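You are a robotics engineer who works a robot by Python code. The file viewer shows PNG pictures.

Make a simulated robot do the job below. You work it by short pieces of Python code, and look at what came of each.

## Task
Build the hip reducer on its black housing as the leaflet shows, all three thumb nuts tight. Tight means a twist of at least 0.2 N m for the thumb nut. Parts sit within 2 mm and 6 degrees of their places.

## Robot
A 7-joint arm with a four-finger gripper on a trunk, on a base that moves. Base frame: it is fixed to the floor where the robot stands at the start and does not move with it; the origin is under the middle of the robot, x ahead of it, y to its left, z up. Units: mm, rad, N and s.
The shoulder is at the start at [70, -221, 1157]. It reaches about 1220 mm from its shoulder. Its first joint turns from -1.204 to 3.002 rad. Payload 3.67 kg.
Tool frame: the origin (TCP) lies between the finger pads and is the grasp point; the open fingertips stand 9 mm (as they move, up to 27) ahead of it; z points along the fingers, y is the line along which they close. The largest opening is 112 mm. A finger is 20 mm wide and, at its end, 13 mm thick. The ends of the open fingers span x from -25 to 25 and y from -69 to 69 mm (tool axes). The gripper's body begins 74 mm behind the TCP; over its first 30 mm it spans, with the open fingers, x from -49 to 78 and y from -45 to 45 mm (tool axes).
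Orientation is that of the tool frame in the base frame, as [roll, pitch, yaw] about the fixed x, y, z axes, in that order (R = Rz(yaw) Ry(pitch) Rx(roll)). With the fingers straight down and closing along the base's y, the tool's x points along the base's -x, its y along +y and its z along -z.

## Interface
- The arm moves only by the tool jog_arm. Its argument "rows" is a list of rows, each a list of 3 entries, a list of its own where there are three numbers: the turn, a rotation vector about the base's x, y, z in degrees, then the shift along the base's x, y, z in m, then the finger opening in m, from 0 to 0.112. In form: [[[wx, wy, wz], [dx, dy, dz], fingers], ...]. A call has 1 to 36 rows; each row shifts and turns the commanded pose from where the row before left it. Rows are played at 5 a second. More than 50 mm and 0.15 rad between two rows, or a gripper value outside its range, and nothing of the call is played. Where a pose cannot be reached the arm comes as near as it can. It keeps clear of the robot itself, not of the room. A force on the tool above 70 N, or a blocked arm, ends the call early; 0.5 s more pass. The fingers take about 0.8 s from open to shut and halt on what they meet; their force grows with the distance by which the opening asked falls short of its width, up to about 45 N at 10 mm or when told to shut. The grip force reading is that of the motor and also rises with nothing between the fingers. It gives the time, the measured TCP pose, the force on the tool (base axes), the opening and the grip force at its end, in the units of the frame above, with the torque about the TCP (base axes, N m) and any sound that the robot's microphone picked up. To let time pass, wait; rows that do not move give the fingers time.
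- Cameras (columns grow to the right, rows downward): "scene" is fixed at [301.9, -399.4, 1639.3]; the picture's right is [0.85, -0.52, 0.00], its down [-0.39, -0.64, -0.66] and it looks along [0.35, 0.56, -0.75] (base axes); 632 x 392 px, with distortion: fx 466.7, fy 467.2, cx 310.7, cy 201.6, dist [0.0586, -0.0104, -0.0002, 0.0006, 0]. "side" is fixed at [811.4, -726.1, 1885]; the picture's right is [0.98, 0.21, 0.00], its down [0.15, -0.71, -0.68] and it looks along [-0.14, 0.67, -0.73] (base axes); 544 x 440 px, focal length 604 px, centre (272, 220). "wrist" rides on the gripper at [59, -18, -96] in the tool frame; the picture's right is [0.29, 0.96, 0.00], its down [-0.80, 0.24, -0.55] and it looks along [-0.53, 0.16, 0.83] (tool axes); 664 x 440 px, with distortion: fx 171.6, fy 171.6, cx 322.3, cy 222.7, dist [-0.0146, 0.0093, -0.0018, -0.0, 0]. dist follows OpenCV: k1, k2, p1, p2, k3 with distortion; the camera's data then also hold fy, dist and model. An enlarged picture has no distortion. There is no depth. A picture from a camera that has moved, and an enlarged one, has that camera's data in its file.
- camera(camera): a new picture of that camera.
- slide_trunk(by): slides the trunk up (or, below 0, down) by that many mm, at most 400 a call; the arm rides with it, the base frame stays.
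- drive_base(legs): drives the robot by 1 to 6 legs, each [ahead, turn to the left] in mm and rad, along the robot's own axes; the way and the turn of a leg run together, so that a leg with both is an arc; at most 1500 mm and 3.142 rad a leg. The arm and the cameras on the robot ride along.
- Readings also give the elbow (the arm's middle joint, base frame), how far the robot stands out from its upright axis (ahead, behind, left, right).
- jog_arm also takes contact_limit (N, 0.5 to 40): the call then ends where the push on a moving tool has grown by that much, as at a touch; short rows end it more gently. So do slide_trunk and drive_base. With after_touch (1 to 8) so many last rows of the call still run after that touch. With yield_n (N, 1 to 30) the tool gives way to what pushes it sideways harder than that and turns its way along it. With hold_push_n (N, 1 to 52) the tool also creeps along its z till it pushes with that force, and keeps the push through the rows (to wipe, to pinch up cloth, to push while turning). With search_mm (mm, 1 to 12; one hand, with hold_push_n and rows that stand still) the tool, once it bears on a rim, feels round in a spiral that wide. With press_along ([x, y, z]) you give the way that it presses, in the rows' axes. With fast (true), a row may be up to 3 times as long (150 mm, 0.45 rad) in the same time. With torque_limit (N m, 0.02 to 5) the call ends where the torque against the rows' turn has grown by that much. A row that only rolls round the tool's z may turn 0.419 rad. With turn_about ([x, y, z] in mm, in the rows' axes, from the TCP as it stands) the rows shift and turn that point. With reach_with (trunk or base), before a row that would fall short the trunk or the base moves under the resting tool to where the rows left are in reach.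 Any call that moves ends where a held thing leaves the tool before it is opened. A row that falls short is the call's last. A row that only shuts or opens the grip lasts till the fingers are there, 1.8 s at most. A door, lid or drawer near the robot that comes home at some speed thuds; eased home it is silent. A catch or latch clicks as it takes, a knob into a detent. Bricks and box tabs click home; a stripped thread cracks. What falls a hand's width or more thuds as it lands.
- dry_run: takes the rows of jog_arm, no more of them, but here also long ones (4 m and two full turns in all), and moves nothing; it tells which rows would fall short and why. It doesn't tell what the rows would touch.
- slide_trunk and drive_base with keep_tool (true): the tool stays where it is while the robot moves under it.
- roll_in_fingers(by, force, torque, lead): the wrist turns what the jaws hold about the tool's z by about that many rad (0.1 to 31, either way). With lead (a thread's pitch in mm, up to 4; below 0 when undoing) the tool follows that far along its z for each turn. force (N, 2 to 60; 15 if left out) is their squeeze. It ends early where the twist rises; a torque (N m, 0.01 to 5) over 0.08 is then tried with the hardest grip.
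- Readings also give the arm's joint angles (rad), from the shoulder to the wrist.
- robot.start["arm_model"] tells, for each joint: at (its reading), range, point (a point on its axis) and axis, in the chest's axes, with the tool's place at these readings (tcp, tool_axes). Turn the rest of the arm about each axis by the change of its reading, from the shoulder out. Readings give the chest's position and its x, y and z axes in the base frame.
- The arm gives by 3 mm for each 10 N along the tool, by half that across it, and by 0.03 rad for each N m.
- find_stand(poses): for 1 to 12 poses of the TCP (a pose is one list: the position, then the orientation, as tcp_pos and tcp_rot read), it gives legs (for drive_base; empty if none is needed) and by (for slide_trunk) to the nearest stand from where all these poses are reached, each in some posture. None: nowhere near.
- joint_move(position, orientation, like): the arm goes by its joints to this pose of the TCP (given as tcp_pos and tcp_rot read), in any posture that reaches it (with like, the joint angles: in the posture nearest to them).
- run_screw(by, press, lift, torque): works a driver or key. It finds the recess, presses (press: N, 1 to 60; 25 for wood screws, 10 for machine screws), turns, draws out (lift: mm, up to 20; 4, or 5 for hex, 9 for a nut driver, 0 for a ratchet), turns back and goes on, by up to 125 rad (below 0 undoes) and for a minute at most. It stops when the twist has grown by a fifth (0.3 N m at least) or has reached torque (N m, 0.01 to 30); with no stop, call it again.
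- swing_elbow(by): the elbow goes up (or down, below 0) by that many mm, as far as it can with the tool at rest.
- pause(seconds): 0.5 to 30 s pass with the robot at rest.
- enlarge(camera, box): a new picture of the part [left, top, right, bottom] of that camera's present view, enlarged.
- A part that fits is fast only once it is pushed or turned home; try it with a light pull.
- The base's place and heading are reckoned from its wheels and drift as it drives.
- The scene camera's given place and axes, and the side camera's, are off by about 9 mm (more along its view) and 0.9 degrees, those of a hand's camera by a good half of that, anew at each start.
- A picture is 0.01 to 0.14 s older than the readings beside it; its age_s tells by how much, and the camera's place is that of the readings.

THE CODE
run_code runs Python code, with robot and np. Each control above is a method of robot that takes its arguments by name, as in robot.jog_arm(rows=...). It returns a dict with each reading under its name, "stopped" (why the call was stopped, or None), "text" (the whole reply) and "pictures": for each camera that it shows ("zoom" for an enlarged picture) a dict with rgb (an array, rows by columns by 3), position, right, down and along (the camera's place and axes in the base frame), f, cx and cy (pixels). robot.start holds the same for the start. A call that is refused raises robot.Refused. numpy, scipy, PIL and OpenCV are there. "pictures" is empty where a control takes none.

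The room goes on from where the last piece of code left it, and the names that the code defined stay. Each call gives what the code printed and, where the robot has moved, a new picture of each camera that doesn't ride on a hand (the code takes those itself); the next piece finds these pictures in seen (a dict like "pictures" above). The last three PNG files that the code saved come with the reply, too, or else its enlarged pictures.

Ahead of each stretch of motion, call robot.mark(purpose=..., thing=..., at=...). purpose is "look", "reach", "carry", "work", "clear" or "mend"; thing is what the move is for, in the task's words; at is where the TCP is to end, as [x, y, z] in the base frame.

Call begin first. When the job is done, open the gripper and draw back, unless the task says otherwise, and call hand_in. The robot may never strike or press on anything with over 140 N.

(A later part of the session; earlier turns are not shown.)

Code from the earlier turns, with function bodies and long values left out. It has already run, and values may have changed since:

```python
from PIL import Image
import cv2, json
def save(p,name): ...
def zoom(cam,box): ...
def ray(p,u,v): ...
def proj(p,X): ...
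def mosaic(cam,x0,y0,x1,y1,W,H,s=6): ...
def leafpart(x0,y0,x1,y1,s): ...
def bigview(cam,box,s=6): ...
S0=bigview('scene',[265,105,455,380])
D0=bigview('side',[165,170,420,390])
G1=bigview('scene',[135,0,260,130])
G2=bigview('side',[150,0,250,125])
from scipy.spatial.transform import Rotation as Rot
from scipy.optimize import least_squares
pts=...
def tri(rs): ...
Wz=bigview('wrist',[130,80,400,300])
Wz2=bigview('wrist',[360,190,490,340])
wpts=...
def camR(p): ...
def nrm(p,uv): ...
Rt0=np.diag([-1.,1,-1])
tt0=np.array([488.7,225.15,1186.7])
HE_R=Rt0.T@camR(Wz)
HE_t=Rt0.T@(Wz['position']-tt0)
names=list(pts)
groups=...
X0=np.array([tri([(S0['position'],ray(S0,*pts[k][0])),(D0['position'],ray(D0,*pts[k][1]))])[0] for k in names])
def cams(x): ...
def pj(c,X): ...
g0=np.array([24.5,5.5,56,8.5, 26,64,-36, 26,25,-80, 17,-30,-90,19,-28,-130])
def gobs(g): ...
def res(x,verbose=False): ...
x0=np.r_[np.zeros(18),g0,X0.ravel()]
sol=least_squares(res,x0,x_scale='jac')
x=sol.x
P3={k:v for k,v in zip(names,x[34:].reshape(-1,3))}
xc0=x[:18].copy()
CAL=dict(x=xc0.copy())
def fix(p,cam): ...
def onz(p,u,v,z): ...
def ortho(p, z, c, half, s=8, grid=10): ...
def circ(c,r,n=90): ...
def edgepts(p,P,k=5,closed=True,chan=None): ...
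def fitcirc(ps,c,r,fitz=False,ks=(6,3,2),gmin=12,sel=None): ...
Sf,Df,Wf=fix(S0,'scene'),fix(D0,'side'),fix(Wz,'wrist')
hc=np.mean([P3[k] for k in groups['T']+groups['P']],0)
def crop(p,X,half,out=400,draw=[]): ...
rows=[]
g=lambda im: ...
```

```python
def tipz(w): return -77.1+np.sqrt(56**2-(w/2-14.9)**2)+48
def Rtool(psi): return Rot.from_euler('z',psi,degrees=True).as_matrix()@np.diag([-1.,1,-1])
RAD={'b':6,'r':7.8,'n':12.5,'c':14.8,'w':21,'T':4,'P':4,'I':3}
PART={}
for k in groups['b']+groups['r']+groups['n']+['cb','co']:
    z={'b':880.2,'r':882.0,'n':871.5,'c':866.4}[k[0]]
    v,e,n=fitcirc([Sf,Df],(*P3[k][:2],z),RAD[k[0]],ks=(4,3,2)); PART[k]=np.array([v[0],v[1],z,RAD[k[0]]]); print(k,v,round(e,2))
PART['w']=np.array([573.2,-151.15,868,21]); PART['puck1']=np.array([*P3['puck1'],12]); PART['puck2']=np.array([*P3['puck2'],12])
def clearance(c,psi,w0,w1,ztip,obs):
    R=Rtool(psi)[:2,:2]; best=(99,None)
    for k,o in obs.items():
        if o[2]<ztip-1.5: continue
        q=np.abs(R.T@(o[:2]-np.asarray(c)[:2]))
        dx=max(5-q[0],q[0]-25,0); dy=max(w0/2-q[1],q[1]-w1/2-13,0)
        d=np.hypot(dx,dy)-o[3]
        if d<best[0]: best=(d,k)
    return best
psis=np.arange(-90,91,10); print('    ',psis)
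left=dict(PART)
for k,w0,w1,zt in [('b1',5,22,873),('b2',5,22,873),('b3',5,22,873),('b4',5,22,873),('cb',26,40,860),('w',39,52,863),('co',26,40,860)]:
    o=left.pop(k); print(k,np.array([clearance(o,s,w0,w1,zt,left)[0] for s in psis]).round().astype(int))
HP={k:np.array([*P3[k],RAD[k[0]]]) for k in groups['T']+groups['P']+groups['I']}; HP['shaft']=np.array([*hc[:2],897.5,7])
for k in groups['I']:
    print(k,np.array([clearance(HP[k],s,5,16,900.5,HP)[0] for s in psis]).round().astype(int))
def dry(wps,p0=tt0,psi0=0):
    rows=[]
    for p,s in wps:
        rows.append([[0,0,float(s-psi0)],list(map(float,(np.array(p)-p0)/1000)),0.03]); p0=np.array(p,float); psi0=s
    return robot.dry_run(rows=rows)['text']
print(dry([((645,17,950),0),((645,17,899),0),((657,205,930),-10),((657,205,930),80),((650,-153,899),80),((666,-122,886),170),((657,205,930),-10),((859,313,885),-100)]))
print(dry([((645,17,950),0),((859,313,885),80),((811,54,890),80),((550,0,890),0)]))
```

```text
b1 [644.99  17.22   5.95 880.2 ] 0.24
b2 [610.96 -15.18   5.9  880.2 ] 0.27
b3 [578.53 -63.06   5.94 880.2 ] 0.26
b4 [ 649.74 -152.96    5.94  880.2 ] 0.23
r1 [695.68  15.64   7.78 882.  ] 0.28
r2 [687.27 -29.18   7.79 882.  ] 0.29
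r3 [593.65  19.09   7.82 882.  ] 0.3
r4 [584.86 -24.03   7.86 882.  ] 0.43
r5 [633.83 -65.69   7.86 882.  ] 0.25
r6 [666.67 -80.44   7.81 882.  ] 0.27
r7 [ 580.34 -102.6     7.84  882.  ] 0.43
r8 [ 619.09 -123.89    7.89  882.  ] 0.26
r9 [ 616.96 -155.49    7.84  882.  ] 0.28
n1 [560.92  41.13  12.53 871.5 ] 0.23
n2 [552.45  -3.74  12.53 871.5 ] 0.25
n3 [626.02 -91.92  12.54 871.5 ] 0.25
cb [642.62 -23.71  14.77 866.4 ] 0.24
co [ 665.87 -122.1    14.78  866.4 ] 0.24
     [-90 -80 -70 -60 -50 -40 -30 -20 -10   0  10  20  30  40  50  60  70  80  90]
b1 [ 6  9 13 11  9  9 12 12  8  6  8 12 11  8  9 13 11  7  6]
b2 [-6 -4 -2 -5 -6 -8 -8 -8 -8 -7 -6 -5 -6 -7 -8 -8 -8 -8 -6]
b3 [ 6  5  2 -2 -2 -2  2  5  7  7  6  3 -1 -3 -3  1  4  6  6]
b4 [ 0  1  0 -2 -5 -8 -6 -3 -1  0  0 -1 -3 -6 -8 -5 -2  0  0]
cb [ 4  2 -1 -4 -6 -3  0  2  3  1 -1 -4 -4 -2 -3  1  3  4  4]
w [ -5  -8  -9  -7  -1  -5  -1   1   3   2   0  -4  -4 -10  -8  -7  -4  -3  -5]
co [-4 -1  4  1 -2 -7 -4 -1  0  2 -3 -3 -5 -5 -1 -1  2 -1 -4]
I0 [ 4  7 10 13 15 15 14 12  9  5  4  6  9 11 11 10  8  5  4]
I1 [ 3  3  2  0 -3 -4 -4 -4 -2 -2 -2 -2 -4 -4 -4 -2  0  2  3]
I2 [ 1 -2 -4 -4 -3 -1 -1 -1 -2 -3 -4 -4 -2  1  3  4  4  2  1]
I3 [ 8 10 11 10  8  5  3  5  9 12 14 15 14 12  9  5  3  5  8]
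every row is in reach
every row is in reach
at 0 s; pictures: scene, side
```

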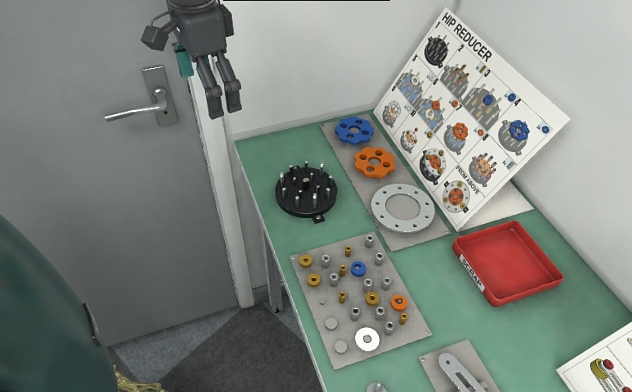

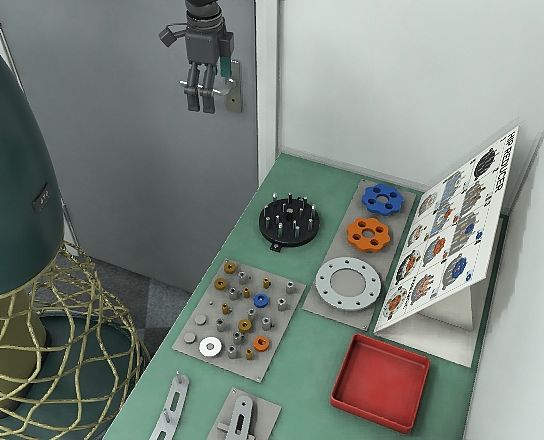

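```python
CMD=dict(p=tt0.copy(),psi=0.,w=112.)
LOG=[]
def ss(t): t=np.clip(t,0,1); return t*t*(3-2*t)
def ssinv(y): y=np.clip(y,0,1); return 0.5-np.sin(np.arcsin(1-2*y)/3)
def pose_of(r):
    R=Rot.from_euler('xyz',r['tcp_rot']).as_matrix(); psi=np.degrees(np.arctan2(-R[1,0],-R[0,0]))
    psi=(psi-CMD['psi']+180)%360-180+CMD['psi']
    return np.array(r['tcp_pos']),psi,np.degrees(R[:2,2])
def play(P,PSI,W,tilt=None,quiet=False,**kw):
    rows=[];p=CMD['p'];s=CMD['psi']
    for i,(a,b,c) in enumerate(zip(P,PSI,W)):
        tl=[0.,0.] if tilt is None else [float(v)/len(P) for v in tilt]
        rows.append([tl+[float(b-s)],[float(v) for v in (np.array(a)-p)/1000],float(np.clip(c,0,112)/1000)]); p=np.array(a,float); s=b
    r=robot.jog_arm(rows=rows,**kw)
    CMD.update(p=p,psi=float(s),w=float(W[-1])); LOG.append((dict(CMD),{k:v for k,v in r.items() if k!='pictures'}))
    if not quiet: report(r)
    return r
def report(r):
    m,ps,tl=pose_of(r)
    print('t',r['t'],'cmd',CMD['p'],round(CMD['psi'],2),'| read',m,round(ps,2),'lean',tl,'F',r['force'],'M',r['torque'],'w',r['width'],'gf',r['grasp_force'],'stop',r['stopped'])
    extra=[l for l in r['text'].split('\n') if not l.startswith(('t:','tcp_','force:','torque:','width','grasp_force','joint angles','elbow','trunk travel','robot x','stands out','chest'))]
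    if extra: print('   ',extra)
def plan(p1,psi1=None,w1=None,zsafe=None,upc=0,dnc=0,v=200.,vz=130.):
    p0=CMD['p'];s0=CMD['psi'];w0=CMD['w']; p1=np.array(p1,float)
    psi1=s0 if psi1 is None else psi1; w1=w0 if w1 is None else w1
    if zsafe is None:
        T=max(1.5*np.linalg.norm(p1-p0)/v,1.5*abs(psi1-s0)/42,0.4); n=int(np.ceil(T/0.2)); u=ss(np.arange(1,n+1)/n)
        return p0+u[:,None]*(p1-p0),s0+u*(psi1-s0),w0+u*(w1-w0)
    du=zsafe-p0[2]; dd=zsafe-p1[2]
    Tu=max(0.6,1.5*abs(du)/vz); Td=max(0.6,1.5*abs(dd)/vz); Ta=max(0.6,1.5*np.linalg.norm((p1-p0)[:2])/v,1.5*abs(psi1-s0)/42)
    ta=Tu*ssinv(upc/du) if du>0 else 0; td=max(ta+Ta-(Td*ssinv(1-dnc/dd) if dd>0 else Td),Tu*0.8)
    T=max(td+Td,ta+Ta,Tu); n=int(np.ceil(T/0.2)); t=np.arange(1,n+1)/n*T
    u=ss((t-ta)/Ta); P=p0+u[:,None]*(p1-p0); P[:,2]=p0[2]+du*ss(t/Tu)-dd*ss((t-td)/Td)
    return P,s0+u*(psi1-s0),w0+u*(w1-w0)
def go(*a,tilt=None,**k):
    kw={q:k.pop(q) for q in list(k) if q in('contact_limit','quiet')}
    P,S,W=plan(*a,**k); return play(P,S,W,tilt=tilt,**kw)
def mark(purpose,thing,at): robot.mark(purpose=purpose,thing=thing,at=[float(round(v,1)) for v in at])
def wview(Xs,margin=12,s=6):
    p=robot.camera(camera='wrist')['pictures']['wrist']; q=fix(p,'wrist')
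    uv=proj(q,np.asarray(Xs)); lo=np.clip(uv.min(0)-margin,0,[664-111,440-74]); hi=np.clip(uv.max(0)+margin,0,[664,440])
    return bigview('wrist',[int(lo[0]),int(lo[1]),int(hi[0]),int(hi[1])],s)
b=PART['b1']
mark('reach','first bushing',(b[0],b[1],899))
r=go((632,36,985),-22,14.5,v=230)
print(r['text'])
W1=bigview('wrist',[150,60,560,330]); save(W1,'a.png')
q=fix(W1,'wrist'); print(q['tt'],np.degrees(Rot.from_matrix(q['Rt']@Rtool(CMD['psi']).T).as_rotvec()))
```

```text
t 3.2 cmd [632.  36. 985.] -22.0 | read [630.5  33.7 986.1] -21.92 lean [-0.09  0.07] F [0.0, 0.4, -0.5] M [-0.03, -0.01, -0.05] w 14.4 gf 0.0 stop None
    ["joints allow a turn about the tool's z of: [0.698, -4.712]"]
t: 3.2
tcp_pos: [630.5, 33.7, 986.1]
tcp_rot: [3.141, -0.002, 2.759]
force: [0.0, 0.4, -0.5]
torque: [-0.03, -0.01, -0.05]
width: 14.4
grasp_force: 0.0
joint angles: [2.562, -0.096, 0.464, 1.96, -0.293, -0.642, 1.061]
elbow: [380.2, -156.2, 1568.0]
joints allow a turn about the tool's z of: [0.698, -4.712]
trunk travel left (down, up): [-605.0, 235.0]
robot x, y, heading: [-2.5, -1.5, 0.001]
stands out: [702.0, 280.0, 300.0, 300.0]
chest position: [0.4, -0.7, 1157.4]
chest axes: [[1.0, 0.0, 0.0002], [0.0, 1.0, -0.0001], [-0.0002, 0.0001, 1.0]]
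[630.73  33.84 984.43] [-0.03  0.16 -0.04]
at 3 s; pictures: scene, side
```

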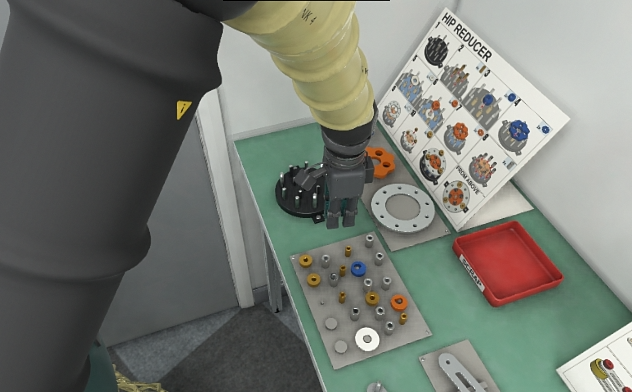

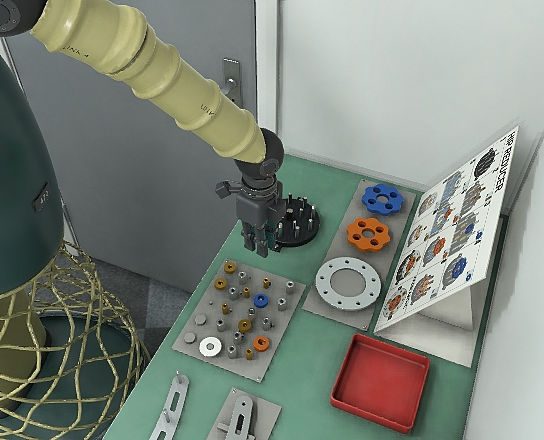

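```python
print(W1['rgb'].shape)
Image.fromarray(cv2.resize(W1['rgb'],None,fx=0.7,fy=0.7,interpolation=cv2.INTER_AREA)).save('a.png')
print(W1['position'],W1['f'],W1['cx'],W1['cy'])
r=robot.camera(camera='wrist'); print(r['pictures']['wrist']['position'],r.keys())
```

```text
(1633, 2476, 3)
[ 569.3   39.5 1080.5] 1032.6 1044.8219113763082 980.2442268540959
[ 569.3   39.5 1080.5] dict_keys(['stopped', 'text', 'taken', 'pictures'])
at 3 s; pictures: a.png
```

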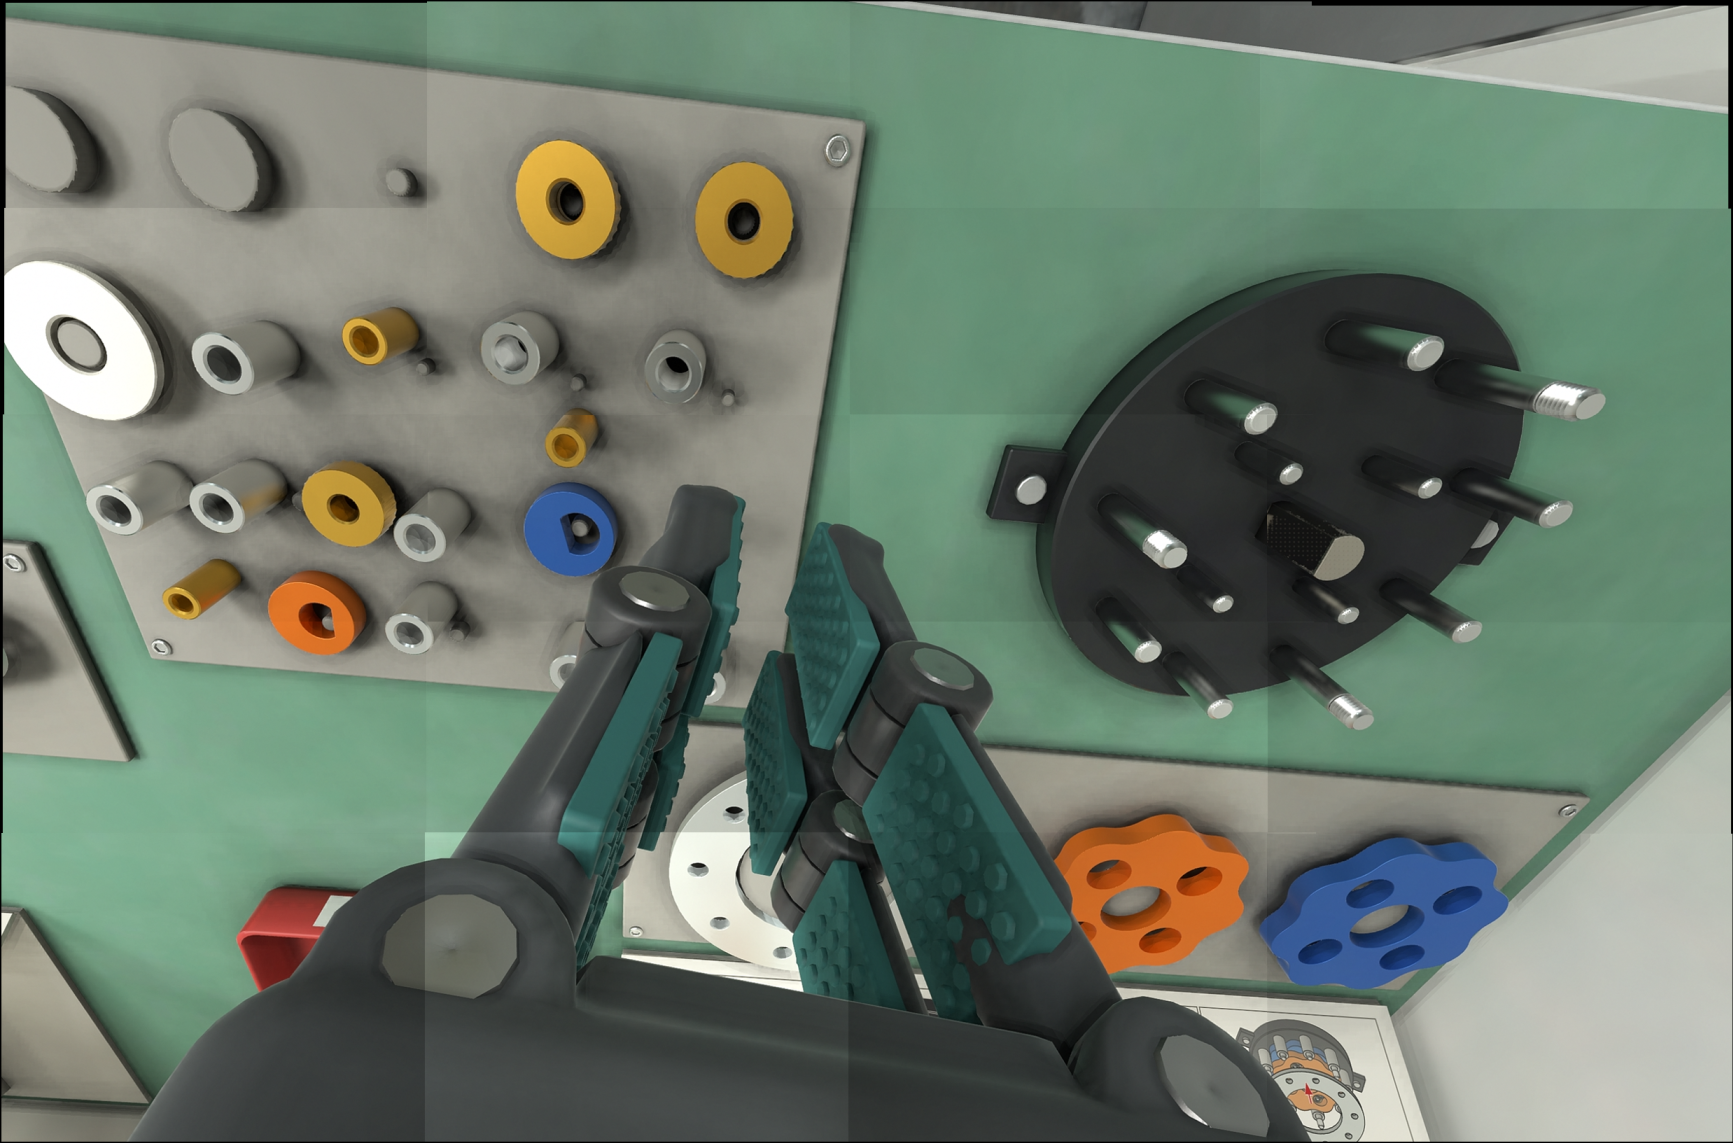

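```python
q=fix(W1,'wrist')
def sheet(ims,nc):
    ims=list(ims)
    while len(ims)%nc: ims.append(np.zeros_like(ims[0]))
    return np.vstack([np.hstack(ims[i:i+nc]) for i in range(0,len(ims),nc)])
ims=[crop(q,P3[k],7,260,[circ(P3[k],RAD[k[0]]-1,16)]) for k in ['T1','T3','P8','P1','P7','I0','I3']]
ims+=[crop(q,PART[k][:3],PART[k][3]*1.4,260,[circ(PART[k],PART[k][3],24)]) for k in ['b2','b3','r3','n1','cb']]
Image.fromarray(sheet(ims,6)).save('a.png')
Rt,tt=q['Rt'],q['tt']
w=14.4; 
fp=lambda s:np.array([[x,s*w/2,tipz(w)] for x in(24.87,5.25,-5.25,-24.87)])@Rt.T+tt
Image.fromarray(crop(q,tt+Rt@np.array([10,0,10]),32,900,[fp(1),fp(-1)])).save('b.png')
```

```text
at 3 s; pictures: a.png, b.png
```

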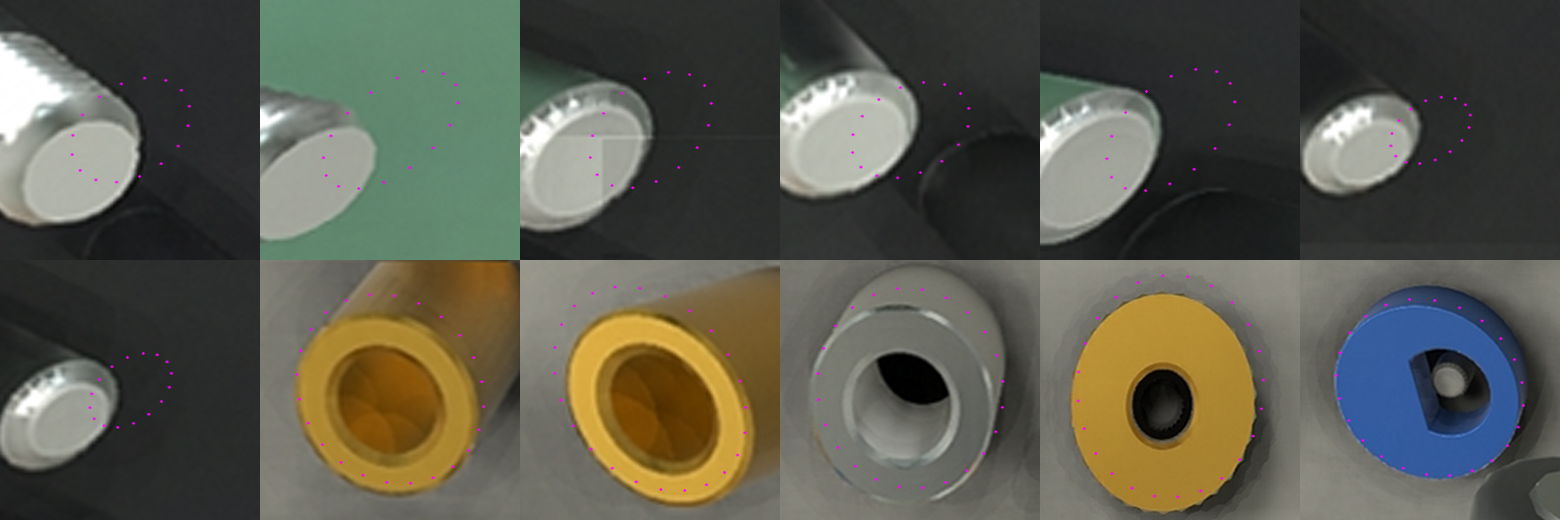

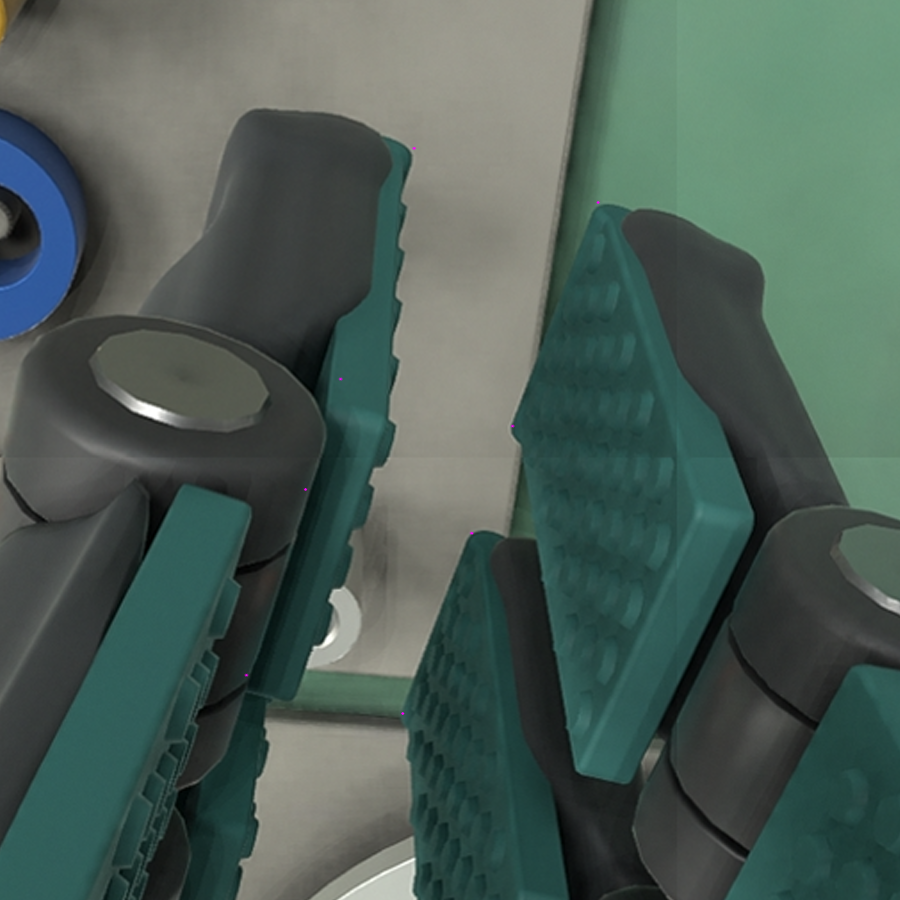

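```python
import itertools
def grip_boxes(w):
    B=[]; zt=tipz(w); zj=zt-48; 
    for sx in(1,-1):
        for sy in(1,-1):
            xs=(sx*4,sx*27)
            B.append([(x,sy*y,z) for x in xs for y in(w/2-0.7,w/2+14) for z in(zt+.7,zj)])
            ang=np.linspace(0,2*np.pi,10)
            B.append([(x,sy*(w/2+13+11.5*np.cos(a)),zj+11.5*np.sin(a)) for x in xs for a in ang]+[(x,sy*(27.9+13*np.cos(a)),-77.1+13*np.sin(a)) for x in xs for a in ang])
    B.append([(x,y,z) for x in(-33,33) for y in(-41,41) for z in(-75,-100)])
    return [np.array(b,float) for b in B]
def gmask(p,Rt,tt,w,cam):
    m=np.zeros(p['rgb'].shape[:2],np.uint8)
    B=grip_boxes(w)
    if cam!='wrist': B.append(np.array([(x,y,z) for x in(-50,50) for y in(-45,45) for z in(-74,-400)],float)); B.append(np.array([(x,y,z) for x in(45,90) for y in(-40,5) for z in(-88,-135)],float))
    for b in B:
        X=b@Rt.T+tt; ok=(X-p['position'])@p['along']>3
        uv=np.clip(proj(p,X[ok]),-2e4,2e4); cv2.fillConvexPoly(m,cv2.convexHull(uv.astype(np.int32)),255)
    m[(p['rgb'].sum(-1)==0)]=255
    return m
def grads(p):
    if 'g' not in p:
        im=cv2.GaussianBlur(p['rgb'].astype(np.float32),(0,0),1.0); p['g']=(cv2.Sobel(im,cv2.CV_32F,1,0)/8,cv2.Sobel(im,cv2.CV_32F,0,1)/8)
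    return p['g']
def coarse(p,Ps,search):
    gx,gy=grads(p); H,W=gx.shape[:2]; o=np.arange(-search,search+1); OX,OY=np.meshgrid(o,o); sc=0
    for P in Ps:
        uv=proj(p,P); t=np.roll(uv,-1,0)-np.roll(uv,1,0); t/=np.linalg.norm(t,axis=1)[:,None]
        U=np.clip(np.round(uv[:,0,None,None]+OX).astype(int),0,W-1); V=np.clip(np.round(uv[:,1,None,None]+OY).astype(int),0,H-1)
        g=np.linalg.norm(gx[V,U]*t[:,1,None,None,None]-gy[V,U]*t[:,0,None,None,None],axis=-1)
        sc=sc+np.sqrt(np.minimum(g,25)).mean(0)
    i=np.unravel_index(sc.argmax(),sc.shape); return np.array([OX[i],OY[i]],float),sc.max()/len(Ps)
# feature shapes: list of (radius, dz); the first is fitted
SH={'T':[(3.0,0)],'P':[(3.05,0),(3.9,-0.8)],'I':[(2.1,0),(2.9,-0.8)],'b':[(5.95,-0.3),(3.35,-0.7)],'r':[(7.8,-0.3),(4.4,-0.7)],'n':[(12.5,0),(4.45,-0.9)],'c':[(14.78,0)],'w':[(7.36,-0.3)],'d':[(15.2,0)],'R':[(37.7,0)],'h':[(9.35,0)],'H':[(4.6,0)]}
def locate(p,c,kind,search,mask=None):
    c=np.asarray(c,float)[:3]; sh=SH[kind]; Ps=[circ(c+(0,0,dz),r,48) for r,dz in sh]
    if (c-p['position'])@p['along']<20: return None
    uv=np.round(proj(p,Ps[0])).astype(int); H,W=p['rgb'].shape[:2]
    if uv.min()<6 or (uv[:,0]>W-7).any() or (uv[:,1]>H-7).any(): return None
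    if mask is not None and (mask[uv[:,1],uv[:,0]]>0).mean()>0.15: return None
    off,sc=coarse(p,Ps,search)
    c1=onz(p,*(proj(p,c)+off),c[2]); r,dz=sh[0]
    small=np.ptp(uv,axis=0).max()<24
    if small and kind in 'PI': r,dz=sh[1]
    try: v,e,n=fitcirc([p],c1+(0,0,dz),r,ks=(2,1.5,1.5),gmin=6)
    except Exception: return None
    if n<45 or abs(v[2]-r)>0.45+0.02*r: return None
    return dict(X=np.array([v[0],v[1],c[2]]),uv=proj(p,(v[0],v[1],c[2])),r=v[2],e=e,sc=sc)
FEAT={k:P3[k].copy() for k in groups['T']+groups['P']+groups['I']}
FEAT.update({k:PART[k][:3].copy() for k in PART if not k.startswith('puck')})
FEAT['db']=np.array([859.35,312.6,874.5]); FEAT['do']=np.array([837.46,195.8,874.5]); FEAT['Ring']=np.array([810.9,54.4,870.4])
VIEWS=[]
def addview(p,cam,w,search=8,keys=None,show=None,tool=None):
    q=fix(p,cam); m=None
    if cam=='wrist': m=gmask(q,q['Rt'],q['tt'],w,cam)
    elif tool is not None: m=gmask(q,tool[0],tool[1],w,cam)
    ob={}; ims=[]
    for k in (keys or FEAT):
        o=locate(q,FEAT[k],k[0],search,m)
        if o: 
            ob[k]=nrm(q,o['uv']); im=crop(q,o['X'],SH[k[0]][0][0]*1.6,150,[circ(o['X']+(0,0,SH[k[0]][0][1]),SH[k[0]][0][0],16)]); cv2.putText(im,k,(2,14),0,.5,(255,255,0)); ims.append(im)
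    V=dict(cam=cam,ob=ob,f=p['f'],R=camR(p),t=np.array(p['position'],float)); VIEWS.append(V)
    if show: Image.fromarray(sheet(ims,12)).save(show)
    return V,ims
ims=[]
for p,cam,w,s in [(S0,'scene',112,4),(D0,'side',112,4),(Wz,'wrist',112,4),(W1,'wrist',14.4,28)]:
    V,i=addview(p,cam,w,s); ims+=i+[np.zeros_like(i[0])]*(-len(i)%12)
Image.fromarray(sheet(ims,12)).save('a.png')
```

```text
at 3 s; pictures: a.png
```

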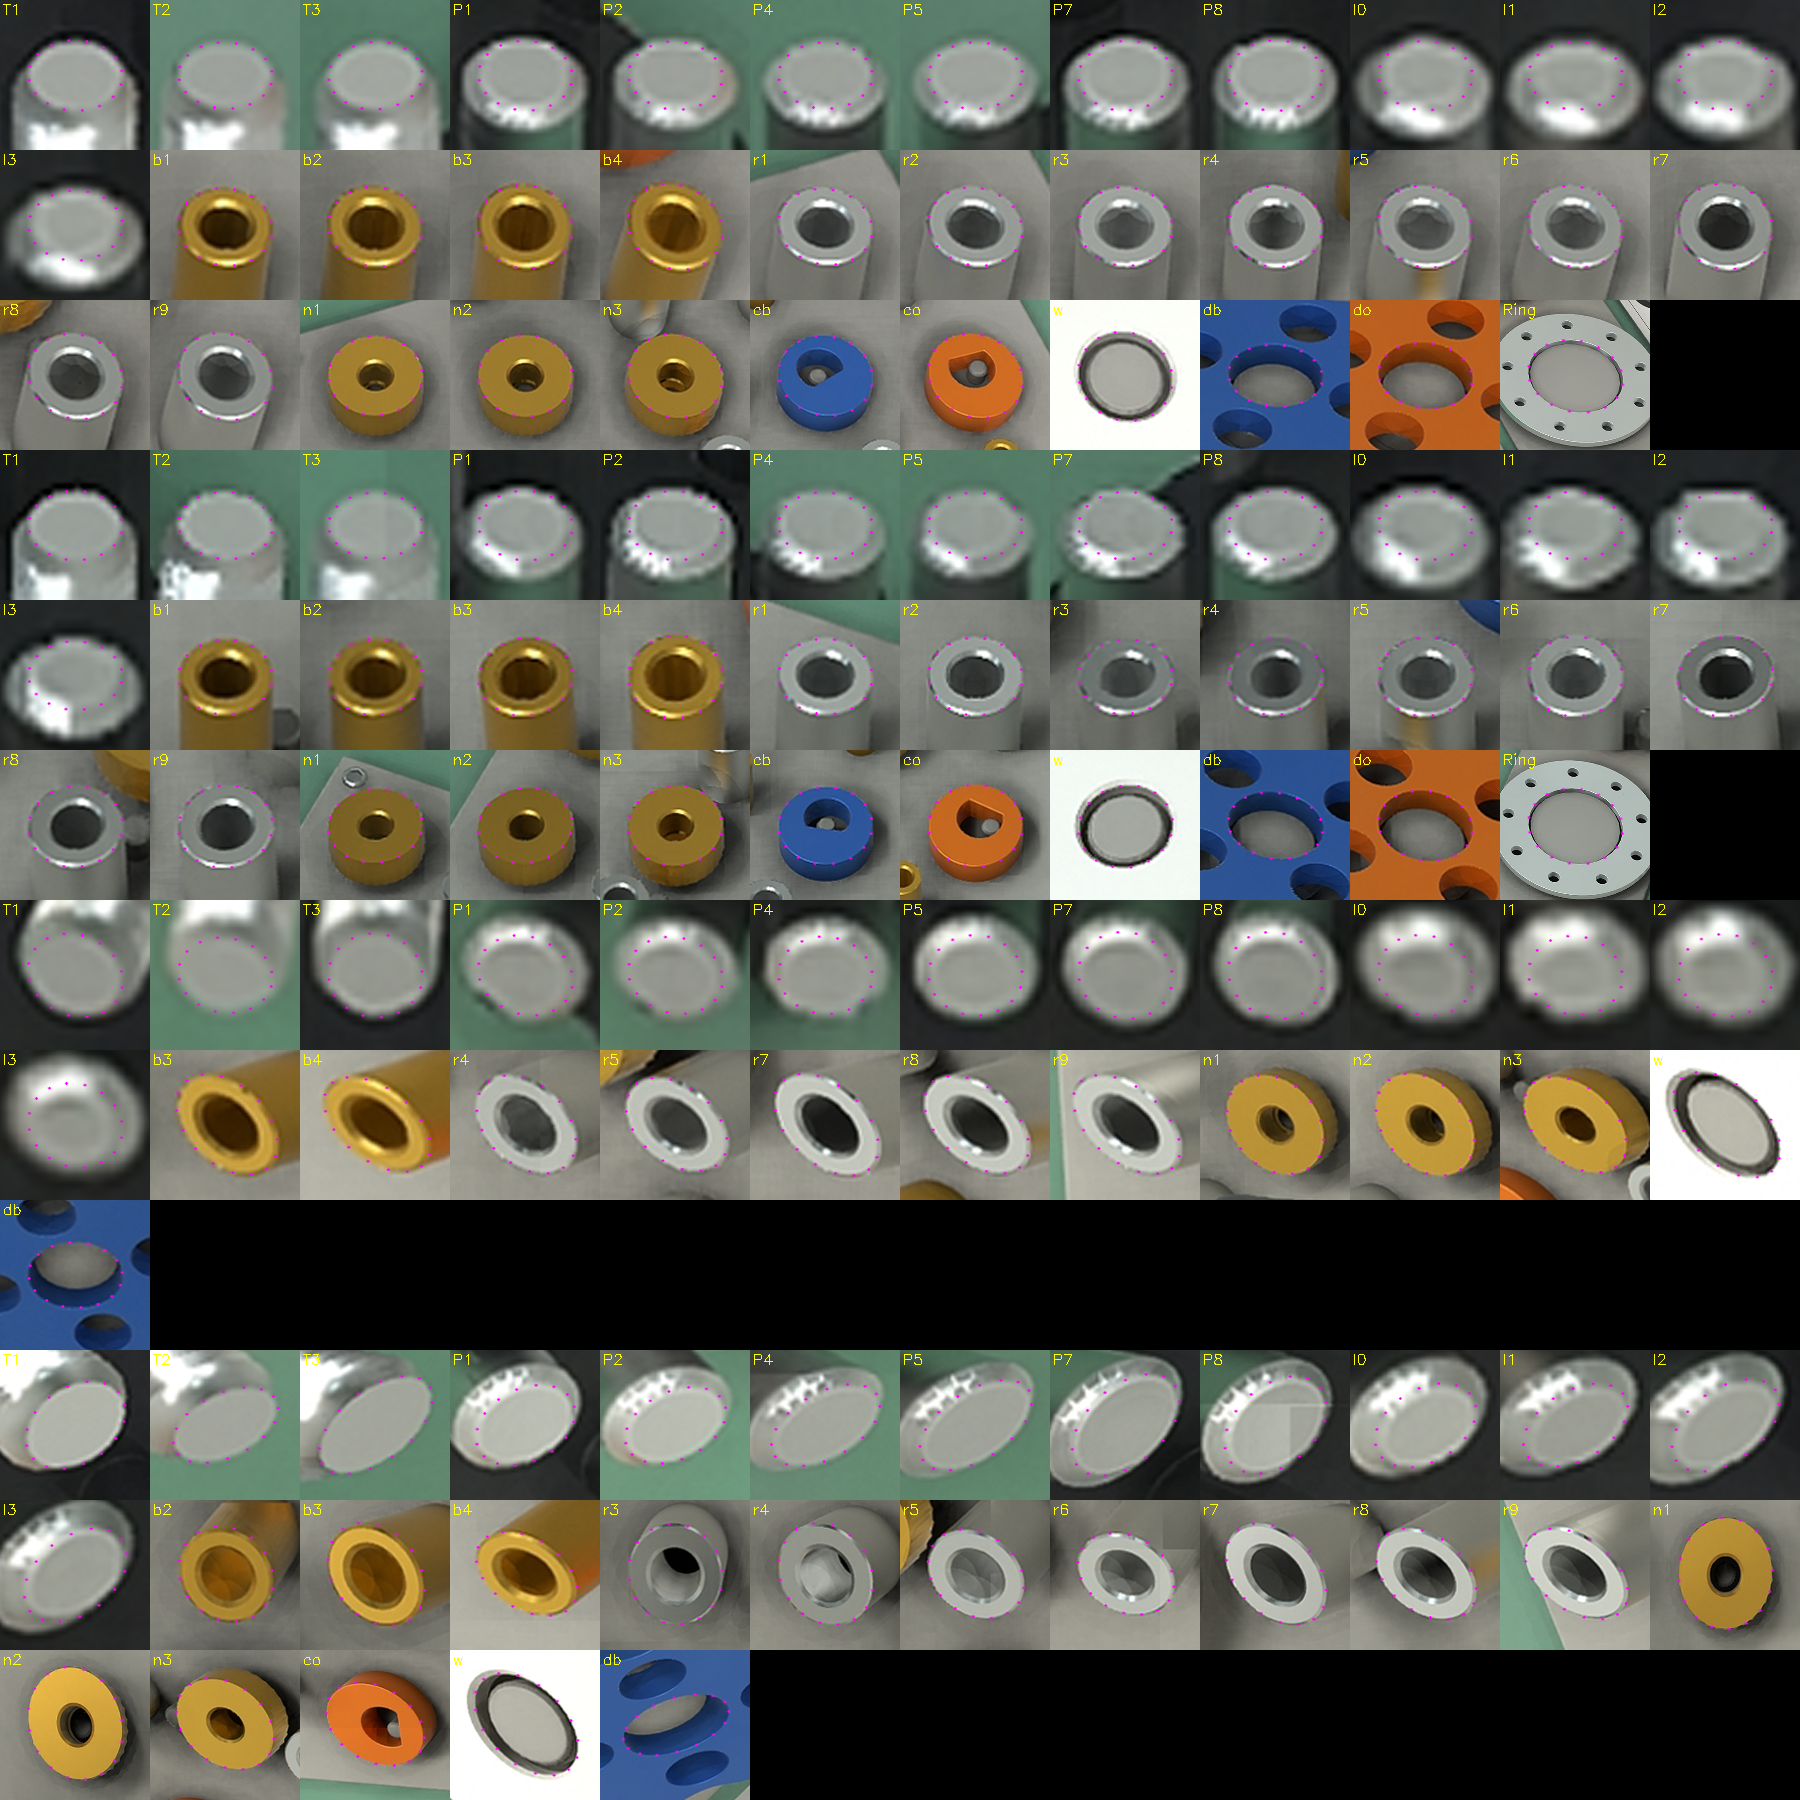

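```python
ANG={'T1':0,'P1':40,'P2':80,'T2':120,'P4':160,'P5':200,'T3':240,'P7':280,'P8':320,'I0':45,'I1':135,'I2':225,'I3':315}
PK=[k for k in FEAT if k not in ANG]; ZK=['T','P','I','b','r','n','c','w','d','R']
BA=dict(cam=CAL['x'].copy(),g=x[18:34].copy(),h=np.array([*hc[:2],-100.6,54.5,28.7]),z=np.array([907.3,898.75,890.4,880.2,882,871.5,866.4,868,874.5,870.4]),xy=np.array([FEAT[k][:2] for k in PK]))
for V in VIEWS: V.setdefault('d',np.zeros(6))
def feats(h,z,xy):
    F={}
    for k,a in ANG.items():
        r=h[4] if k[0]=='I' else h[3]; a=np.radians(a+h[2]); F[k]=np.array([h[0]+r*np.cos(a),h[1]+r*np.sin(a),z[ZK.index(k[0])]])
    for k,v in zip(PK,xy): F[k]=np.array([v[0],v[1],z[ZK.index(k[0])]])
    return F
def toolpose(V,d=None):
    d=V['d'] if d is None else d
    Rt=V['R']@HE_R.T; tt=V['t']-Rt@HE_t
    return Rot.from_rotvec(d[:3]).as_matrix()@Rt,tt+d[3:]
def vcam(V,c,d):
    if V['cam']=='scene': return Rot.from_rotvec(c[0:3]).as_matrix()@V['R'],V['t']+c[3:6]
    if V['cam']=='side': return Rot.from_rotvec(c[6:9]).as_matrix()@V['R'],V['t']+c[9:12]
    Rt,tt=toolpose(V,d); return Rt@Rot.from_rotvec(c[12:15]).as_matrix()@HE_R,tt+Rt@(HE_t+c[15:18])
SIG=dict(r=0.0015,t=0.4)
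def solve(verbose=True):
    WV=[V for V in VIEWS if V['cam']=='wrist']; nxy=2*len(PK)
    def unpack(x): return x[:18],x[18:34],x[34:39],x[39:49],x[49:49+nxy].reshape(-1,2),x[49+nxy:].reshape(-1,6)
    def f(x,rep=False):
        c,g,h,z,xy,ds=unpack(x); F=feats(h,z,xy); r=[]; i=0; C=[]
        for V in VIEWS:
            d=None
            if V['cam']=='wrist': d=ds[i]; i+=1
            cm=vcam(V,c,d); C.append(cm); ks=list(V['ob'])
            e=(pj(cm,np.array([F[k] for k in ks]))-np.array([V['ob'][k] for k in ks]))*V['f']
            if rep: print(V['cam'],len(ks),'rms px',np.sqrt((e**2).mean()).round(2),'worst',ks[np.abs(e).max(1).argmax()],np.abs(e).max().round(1),'' if d is None else (np.degrees(d[:3]),d[3:]))
            e=e.ravel()/0.5; r.append(e/(1+(e/2)**2)**0.25)
        Rt,tt=toolpose(WV[0],ds[0]); cm={'S':C[0],'D':C[1],'W':C[2]}
        for cn,p,uv,T,s in gobs(g): r.append((pj(cm[cn],tt+Rt@np.array(T))-nrm(p,uv))*p['f']/(s*0.6 if cn=='W' else s))
        r+=[c[0:3]/0.012,c[3:6]/8,c[6:9]/0.012,c[9:12]/8,c[12:15]/0.007,c[15:18]/5,(g[:4]-g0[:4])/np.array([.5,.5,.5,.7]),ds[:,:3].ravel()/SIG['r'],ds[:,3:].ravel()/SIG['t']]
        return np.concatenate(r)
    x0=np.r_[BA['cam'],BA['g'],BA['h'],BA['z'],BA['xy'].ravel(),np.ravel([V['d'] for V in WV])]
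    s=least_squares(f,x0,x_scale='jac',max_nfev=30); c,g,h,z,xy,ds=unpack(s.x)
    BA.update(cam=c,g=g,h=h,z=z,xy=xy); CAL['x']=c
    for V,d in zip(WV,ds): V['d']=d
    FEAT.update(feats(h,z,xy))
    if verbose:
        f(s.x,True); sd=np.sqrt(np.diag(np.linalg.pinv(s.jac.T@s.jac)))
        print('cost',s.cost,'HE',np.degrees(c[12:15]),c[15:18],'sd',np.degrees(sd[12:15]),sd[15:18]); print('h',h,sd[34:39]); print('z',z,sd[39]); print('g',g[:7])
solve()
for k in groups['b']: print(k,FEAT[k])
```

```text
scene 35 rms px 0.15 worst r9 0.6 
side 35 rms px 0.17 worst r3 0.5 
wrist 25 rms px 0.18 worst b3 0.4 (array([-0.01,  0.03, -0.08]), array([ 0.14, -0.02, -0.18]))
wrist 29 rms px 0.19 worst r9 0.6 (array([-0.01,  0.01,  0.08]), array([-0.15,  0.04,  0.16]))
cost 33.82294391118765 HE [ 0.33 -0.27  0.08] [  9.93  -4.5  -10.5 ] sd [0.06 0.07 0.06] [0.26 0.22 0.79]
h [ 659.5   205.2  -100.71   55.13   29.06] [0.45 0.37 0.08 0.1  0.07]
z [906.05 895.91 887.87 876.6  878.6  867.81 862.57 864.16 871.2  866.81] 0.9216397900713829
g [ 25.06   5.21  56.43   8.77  26.41  69.66 -39.4 ]
b1 [646.78  16.11 876.6 ]
b2 [612.33 -16.68 876.6 ]
b3 [579.52 -64.99 876.6 ]
b4 [ 651.45 -155.85  876.6 ]
at 3 s; pictures: none, as the robot has not moved
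```

```python
OFF=toolpose(VIEWS[-1])[1]-CMD['p']; print('off',OFF)
def look(w,keys=None,search=14,show=None,box=(110,40,600,330)):
    p=bigview('wrist',list(box)); V,ims=addview(p,'wrist',w,search,keys,show); V['d']=np.zeros(6); V['cmd']=dict(CMD)
    solve(False); Rt,tt=toolpose(V); Rn,tn=toolpose(V,np.zeros(6))
    F=FEAT; ks=list(V['ob']); e=(pj(vcam(V,BA['cam'],V['d']),np.array([F[k] for k in ks]))-np.array([V['ob'][k] for k in ks]))*V['f']
    rv=np.degrees(Rot.from_matrix(Rt@Rtool(CMD['psi']).T).as_rotvec())
    print('n',len(ks),'rms',np.sqrt((e**2).mean()).round(2),'tool',tt,'-cmd',tt-CMD['p'],'rot err',rv,'| vis-read',np.degrees(V['d'][:3]),V['d'][3:])
    V['pic']=p
    for U in VIEWS[:-1]: U.pop('pic',None)
    return Rt,tt,fix(p,'wrist')
b=FEAT['b1']; zt=tipz(8)
r=go(np.array([b[0],b[1],b[2]+10+zt])-OFF,-25,14.5,v=130)
Rt,tt,q=look(14.5,show='a.png'); print('tip',tt+Rt[:,2]*zt,FEAT['b1'])
solve()
```

```text
off [-1.42 -2.12 -0.41]
t 4.8 cmd [648.2   18.24 912.83] -25.0 | read [647.5  17.3 912.4] -24.96 lean [-0.12  0.28] F [-0.5, 0.6, 0.9] M [0.02, 0.0, 0.01] w 14.7 gf 0.0 stop None
    ["joints allow a turn about the tool's z of: [0.698, -4.712]"]
n 21 rms 4.06 tool [647.94  18.   912.88] -cmd [-0.26 -0.23  0.04] rot err [ 0.29  0.2  -0.04] | vis-read [ 0.11  0.1  -0.03] [ 0.38 -0.38 -0.38]
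tip [647.85  18.13 887.05] [646.36  16.79 877.6 ]
scene 35 rms px 0.2 worst r9 0.8 
side 35 rms px 0.22 worst T2 0.6 
wrist 25 rms px 0.21 worst db 0.7 (array([-0.04, -0.04, -0.07]), array([ 0.07, -0.14, -0.22]))
wrist 29 rms px 0.43 worst r7 1.2 (array([-0.06, -0.05,  0.07]), array([-0.46,  0.53,  0.59]))
wrist 21 rms px 4.05 worst T2 22.1 (array([ 0.11,  0.1 , -0.03]), array([ 0.38, -0.39, -0.38]))
cost 194.14172741207773 HE [ 0.29 -0.23  0.07] [  9.74  -4.58 -10.45] sd [0.05 0.06 0.06] [0.24 0.2  0.79]
h [ 659.05  205.26 -100.69   54.98   28.98] [0.38 0.31 0.07 0.08 0.06]
z [906.84 896.85 888.71 877.6  879.79 868.91 863.53 865.27 872.78 868.04] 0.8506506931960487
g [ 25.02   5.21  56.37   8.73  26.34  69.58 -39.41]
at 5 s; pictures: scene, side, a.png
```

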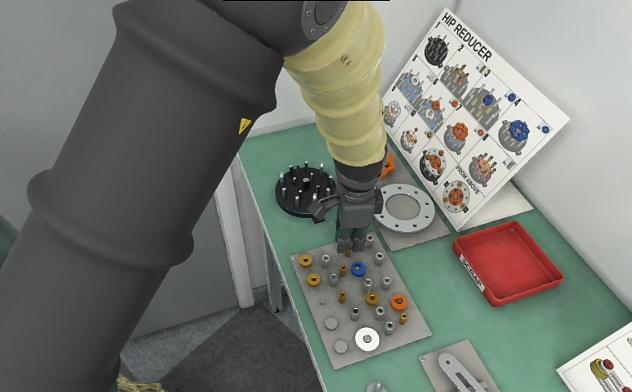

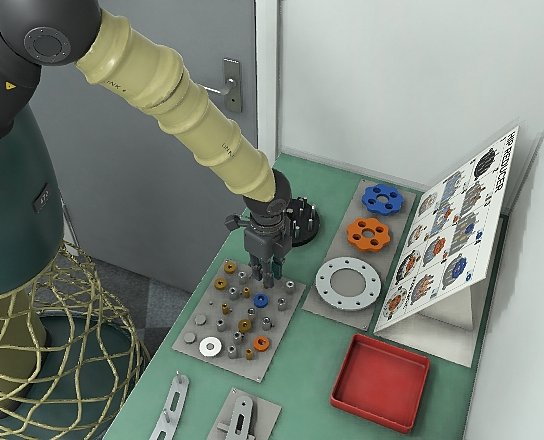

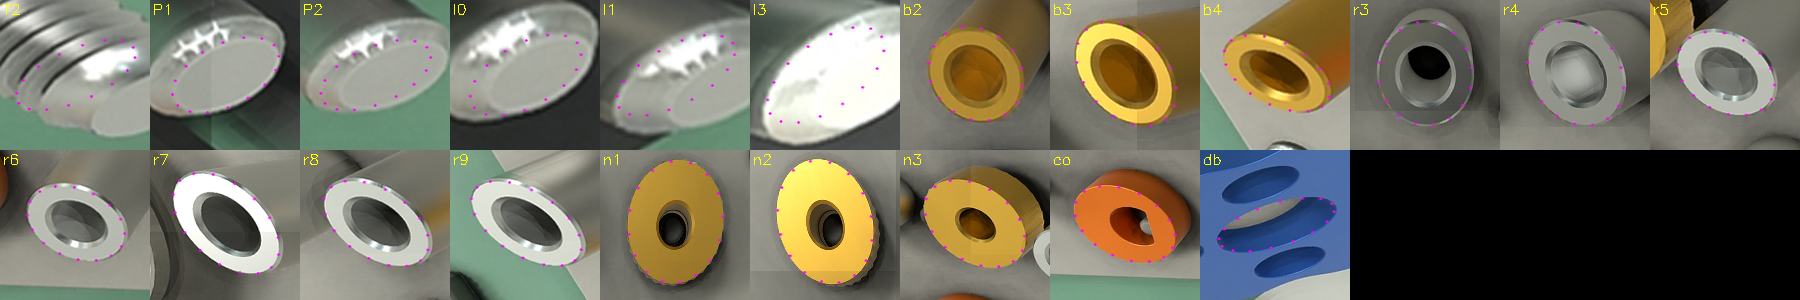

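```python
def resid(V):
    ks=list(V['ob']); e=(pj(vcam(V,BA['cam'],V['d']),np.array([FEAT[k] for k in ks]))-np.array([V['ob'][k] for k in ks]))*V['f']; return ks,e
def prune(V,th=1.6):
    for it in range(8):
        ks,e=resid(V); n=np.linalg.norm(e,axis=1)
        if n.max()<th or len(ks)<=3: break
        lim=max(th,0.6*n.max())
        for k,v in zip(ks,n):
            if v>=lim and len(V['ob'])>3: V['ob'].pop(k)
        solve(False)
def steep(cpos,k): d=cpos-FEAT[k]; return d[2]/np.linalg.norm(d)>0.55
V=VIEWS[-1]; cp=vcam(V,BA['cam'],V['d'])[1]
V['ob']={k:v for k,v in V['ob'].items() if steep(cp,k)}
solve(False); prune(V); solve()
GONE=set()
def look(w,keys=None,search=14,show=None,box=None):
    p0=fix(robot.camera(camera='wrist')['pictures']['wrist'],'wrist')
    ks=[k for k in (keys or FEAT) if k not in GONE and steep(p0['position'],k)]
    uv=proj(p0,np.array([FEAT[k] for k in ks])); ok=(uv[:,0]>0)&(uv[:,0]<664)&(uv[:,1]>0)&(uv[:,1]<300)&((np.array([FEAT[k] for k in ks])-p0['position'])@p0['along']>20)
    ks=[k for k,o in zip(ks,ok) if o]; uv=np.vstack([uv[ok],[[290,170],[390,270]]])
    if box is None: lo=np.clip(uv.min(0)-28,0,None); hi=np.minimum(uv.max(0)+28,[664,440]); box=[int(lo[0]),int(lo[1]),int(hi[0]),int(hi[1])]
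    p=bigview('wrist',list(box)); V,ims=addview(p,'wrist',w,search,ks,show); V['d']=np.zeros(6); V['cmd']=dict(CMD)
    solve(False); prune(V); Rt,tt=toolpose(V); ks,e=resid(V)
    rv=np.degrees(Rot.from_matrix(Rt@Rtool(CMD['psi']).T).as_rotvec())
    print('n',len(ks),'rms',np.sqrt((e**2).mean()).round(2),'tool',tt,'-cmd',tt-CMD['p'],'rot err',rv,'| vis-read',np.degrees(V['d'][:3]),V['d'][3:])
    q=fix(p,'wrist'); R,t=vcam(V,BA['cam'],V['d']); q.update(position=t,right=R[:,0],down=R[:,1],along=R[:,2],Rt=Rt,tt=tt)
    return Rt,tt,q
def fview(cam,X,half=None):
    p=fix(S0 if cam=='scene' else D0,cam); uv=proj(p,X); n=(uv-[p['cx'],p['cy']])/p['f']
    if cam=='scene': r2=n@n; n=n*(1+0.0586*r2-0.0104*r2*r2); c=n*466.9+[310.7,201.6]; w,h=105,65
    else: c=n*604+[272,220]; w,h=90,73
    return fix(zoom(cam,[int(c[0]-w/2),int(c[1]-h/2),int(c[0]-w/2)+w,int(c[1]-h/2)+h]),cam)
def tipspts(Rt,tt,w): return np.array([[x,s*y,tipz(w)-0.2] for x in(25,5.2,-5.2,-25) for s in(1,-1) for y in (w/2+0.4,)])@Rt.T+tt
Rt,tt=toolpose(VIEWS[-1]); print(tt,tt-CMD['p'],'tip',tt+Rt[:,2]*zt,FEAT['b1'])
X=FEAT['b1']
Image.fromarray(np.hstack([crop(fview(c,X),X+(0,0,5),40,800,[tipspts(Rt,tt,14.5),circ(X,6,16)]) for c in('scene','side')])).save('a.png')
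```

```text
scene 35 rms px 0.17 worst r9 0.6 
side 35 rms px 0.17 worst b2 0.5 
wrist 25 rms px 0.19 worst b3 0.7 (array([-0.03,  0.03, -0.07]), array([ 0.2 , -0.11, -0.2 ]))
wrist 29 rms px 0.32 worst b3 0.7 (array([-0.03,  0.02,  0.08]), array([-0.44,  0.53,  0.75]))
wrist 15 rms px 0.31 worst r6 0.8 (array([ 0.03, -0.03, -0.01]), array([ 0.23, -0.42, -0.56]))
cost 51.16560073477325 HE [ 0.31 -0.28  0.07] [  9.76  -4.48 -10.24] sd [0.05 0.06 0.06] [0.24 0.2  0.79]
h [ 659.03  205.17 -100.7    54.96   28.99] [0.38 0.31 0.07 0.08 0.06]
z [906.94 896.83 888.81 877.57 879.74 868.85 863.56 865.28 872.17 867.87] 0.8494601838395496
g [ 25.     5.2   56.3    8.74  26.36  69.46 -39.34]
[647.79  17.97 912.7 ] [-0.41 -0.26 -0.13] tip [647.75  18.06 886.88] [646.39  16.73 877.57]
at 5 s; pictures: a.png
```

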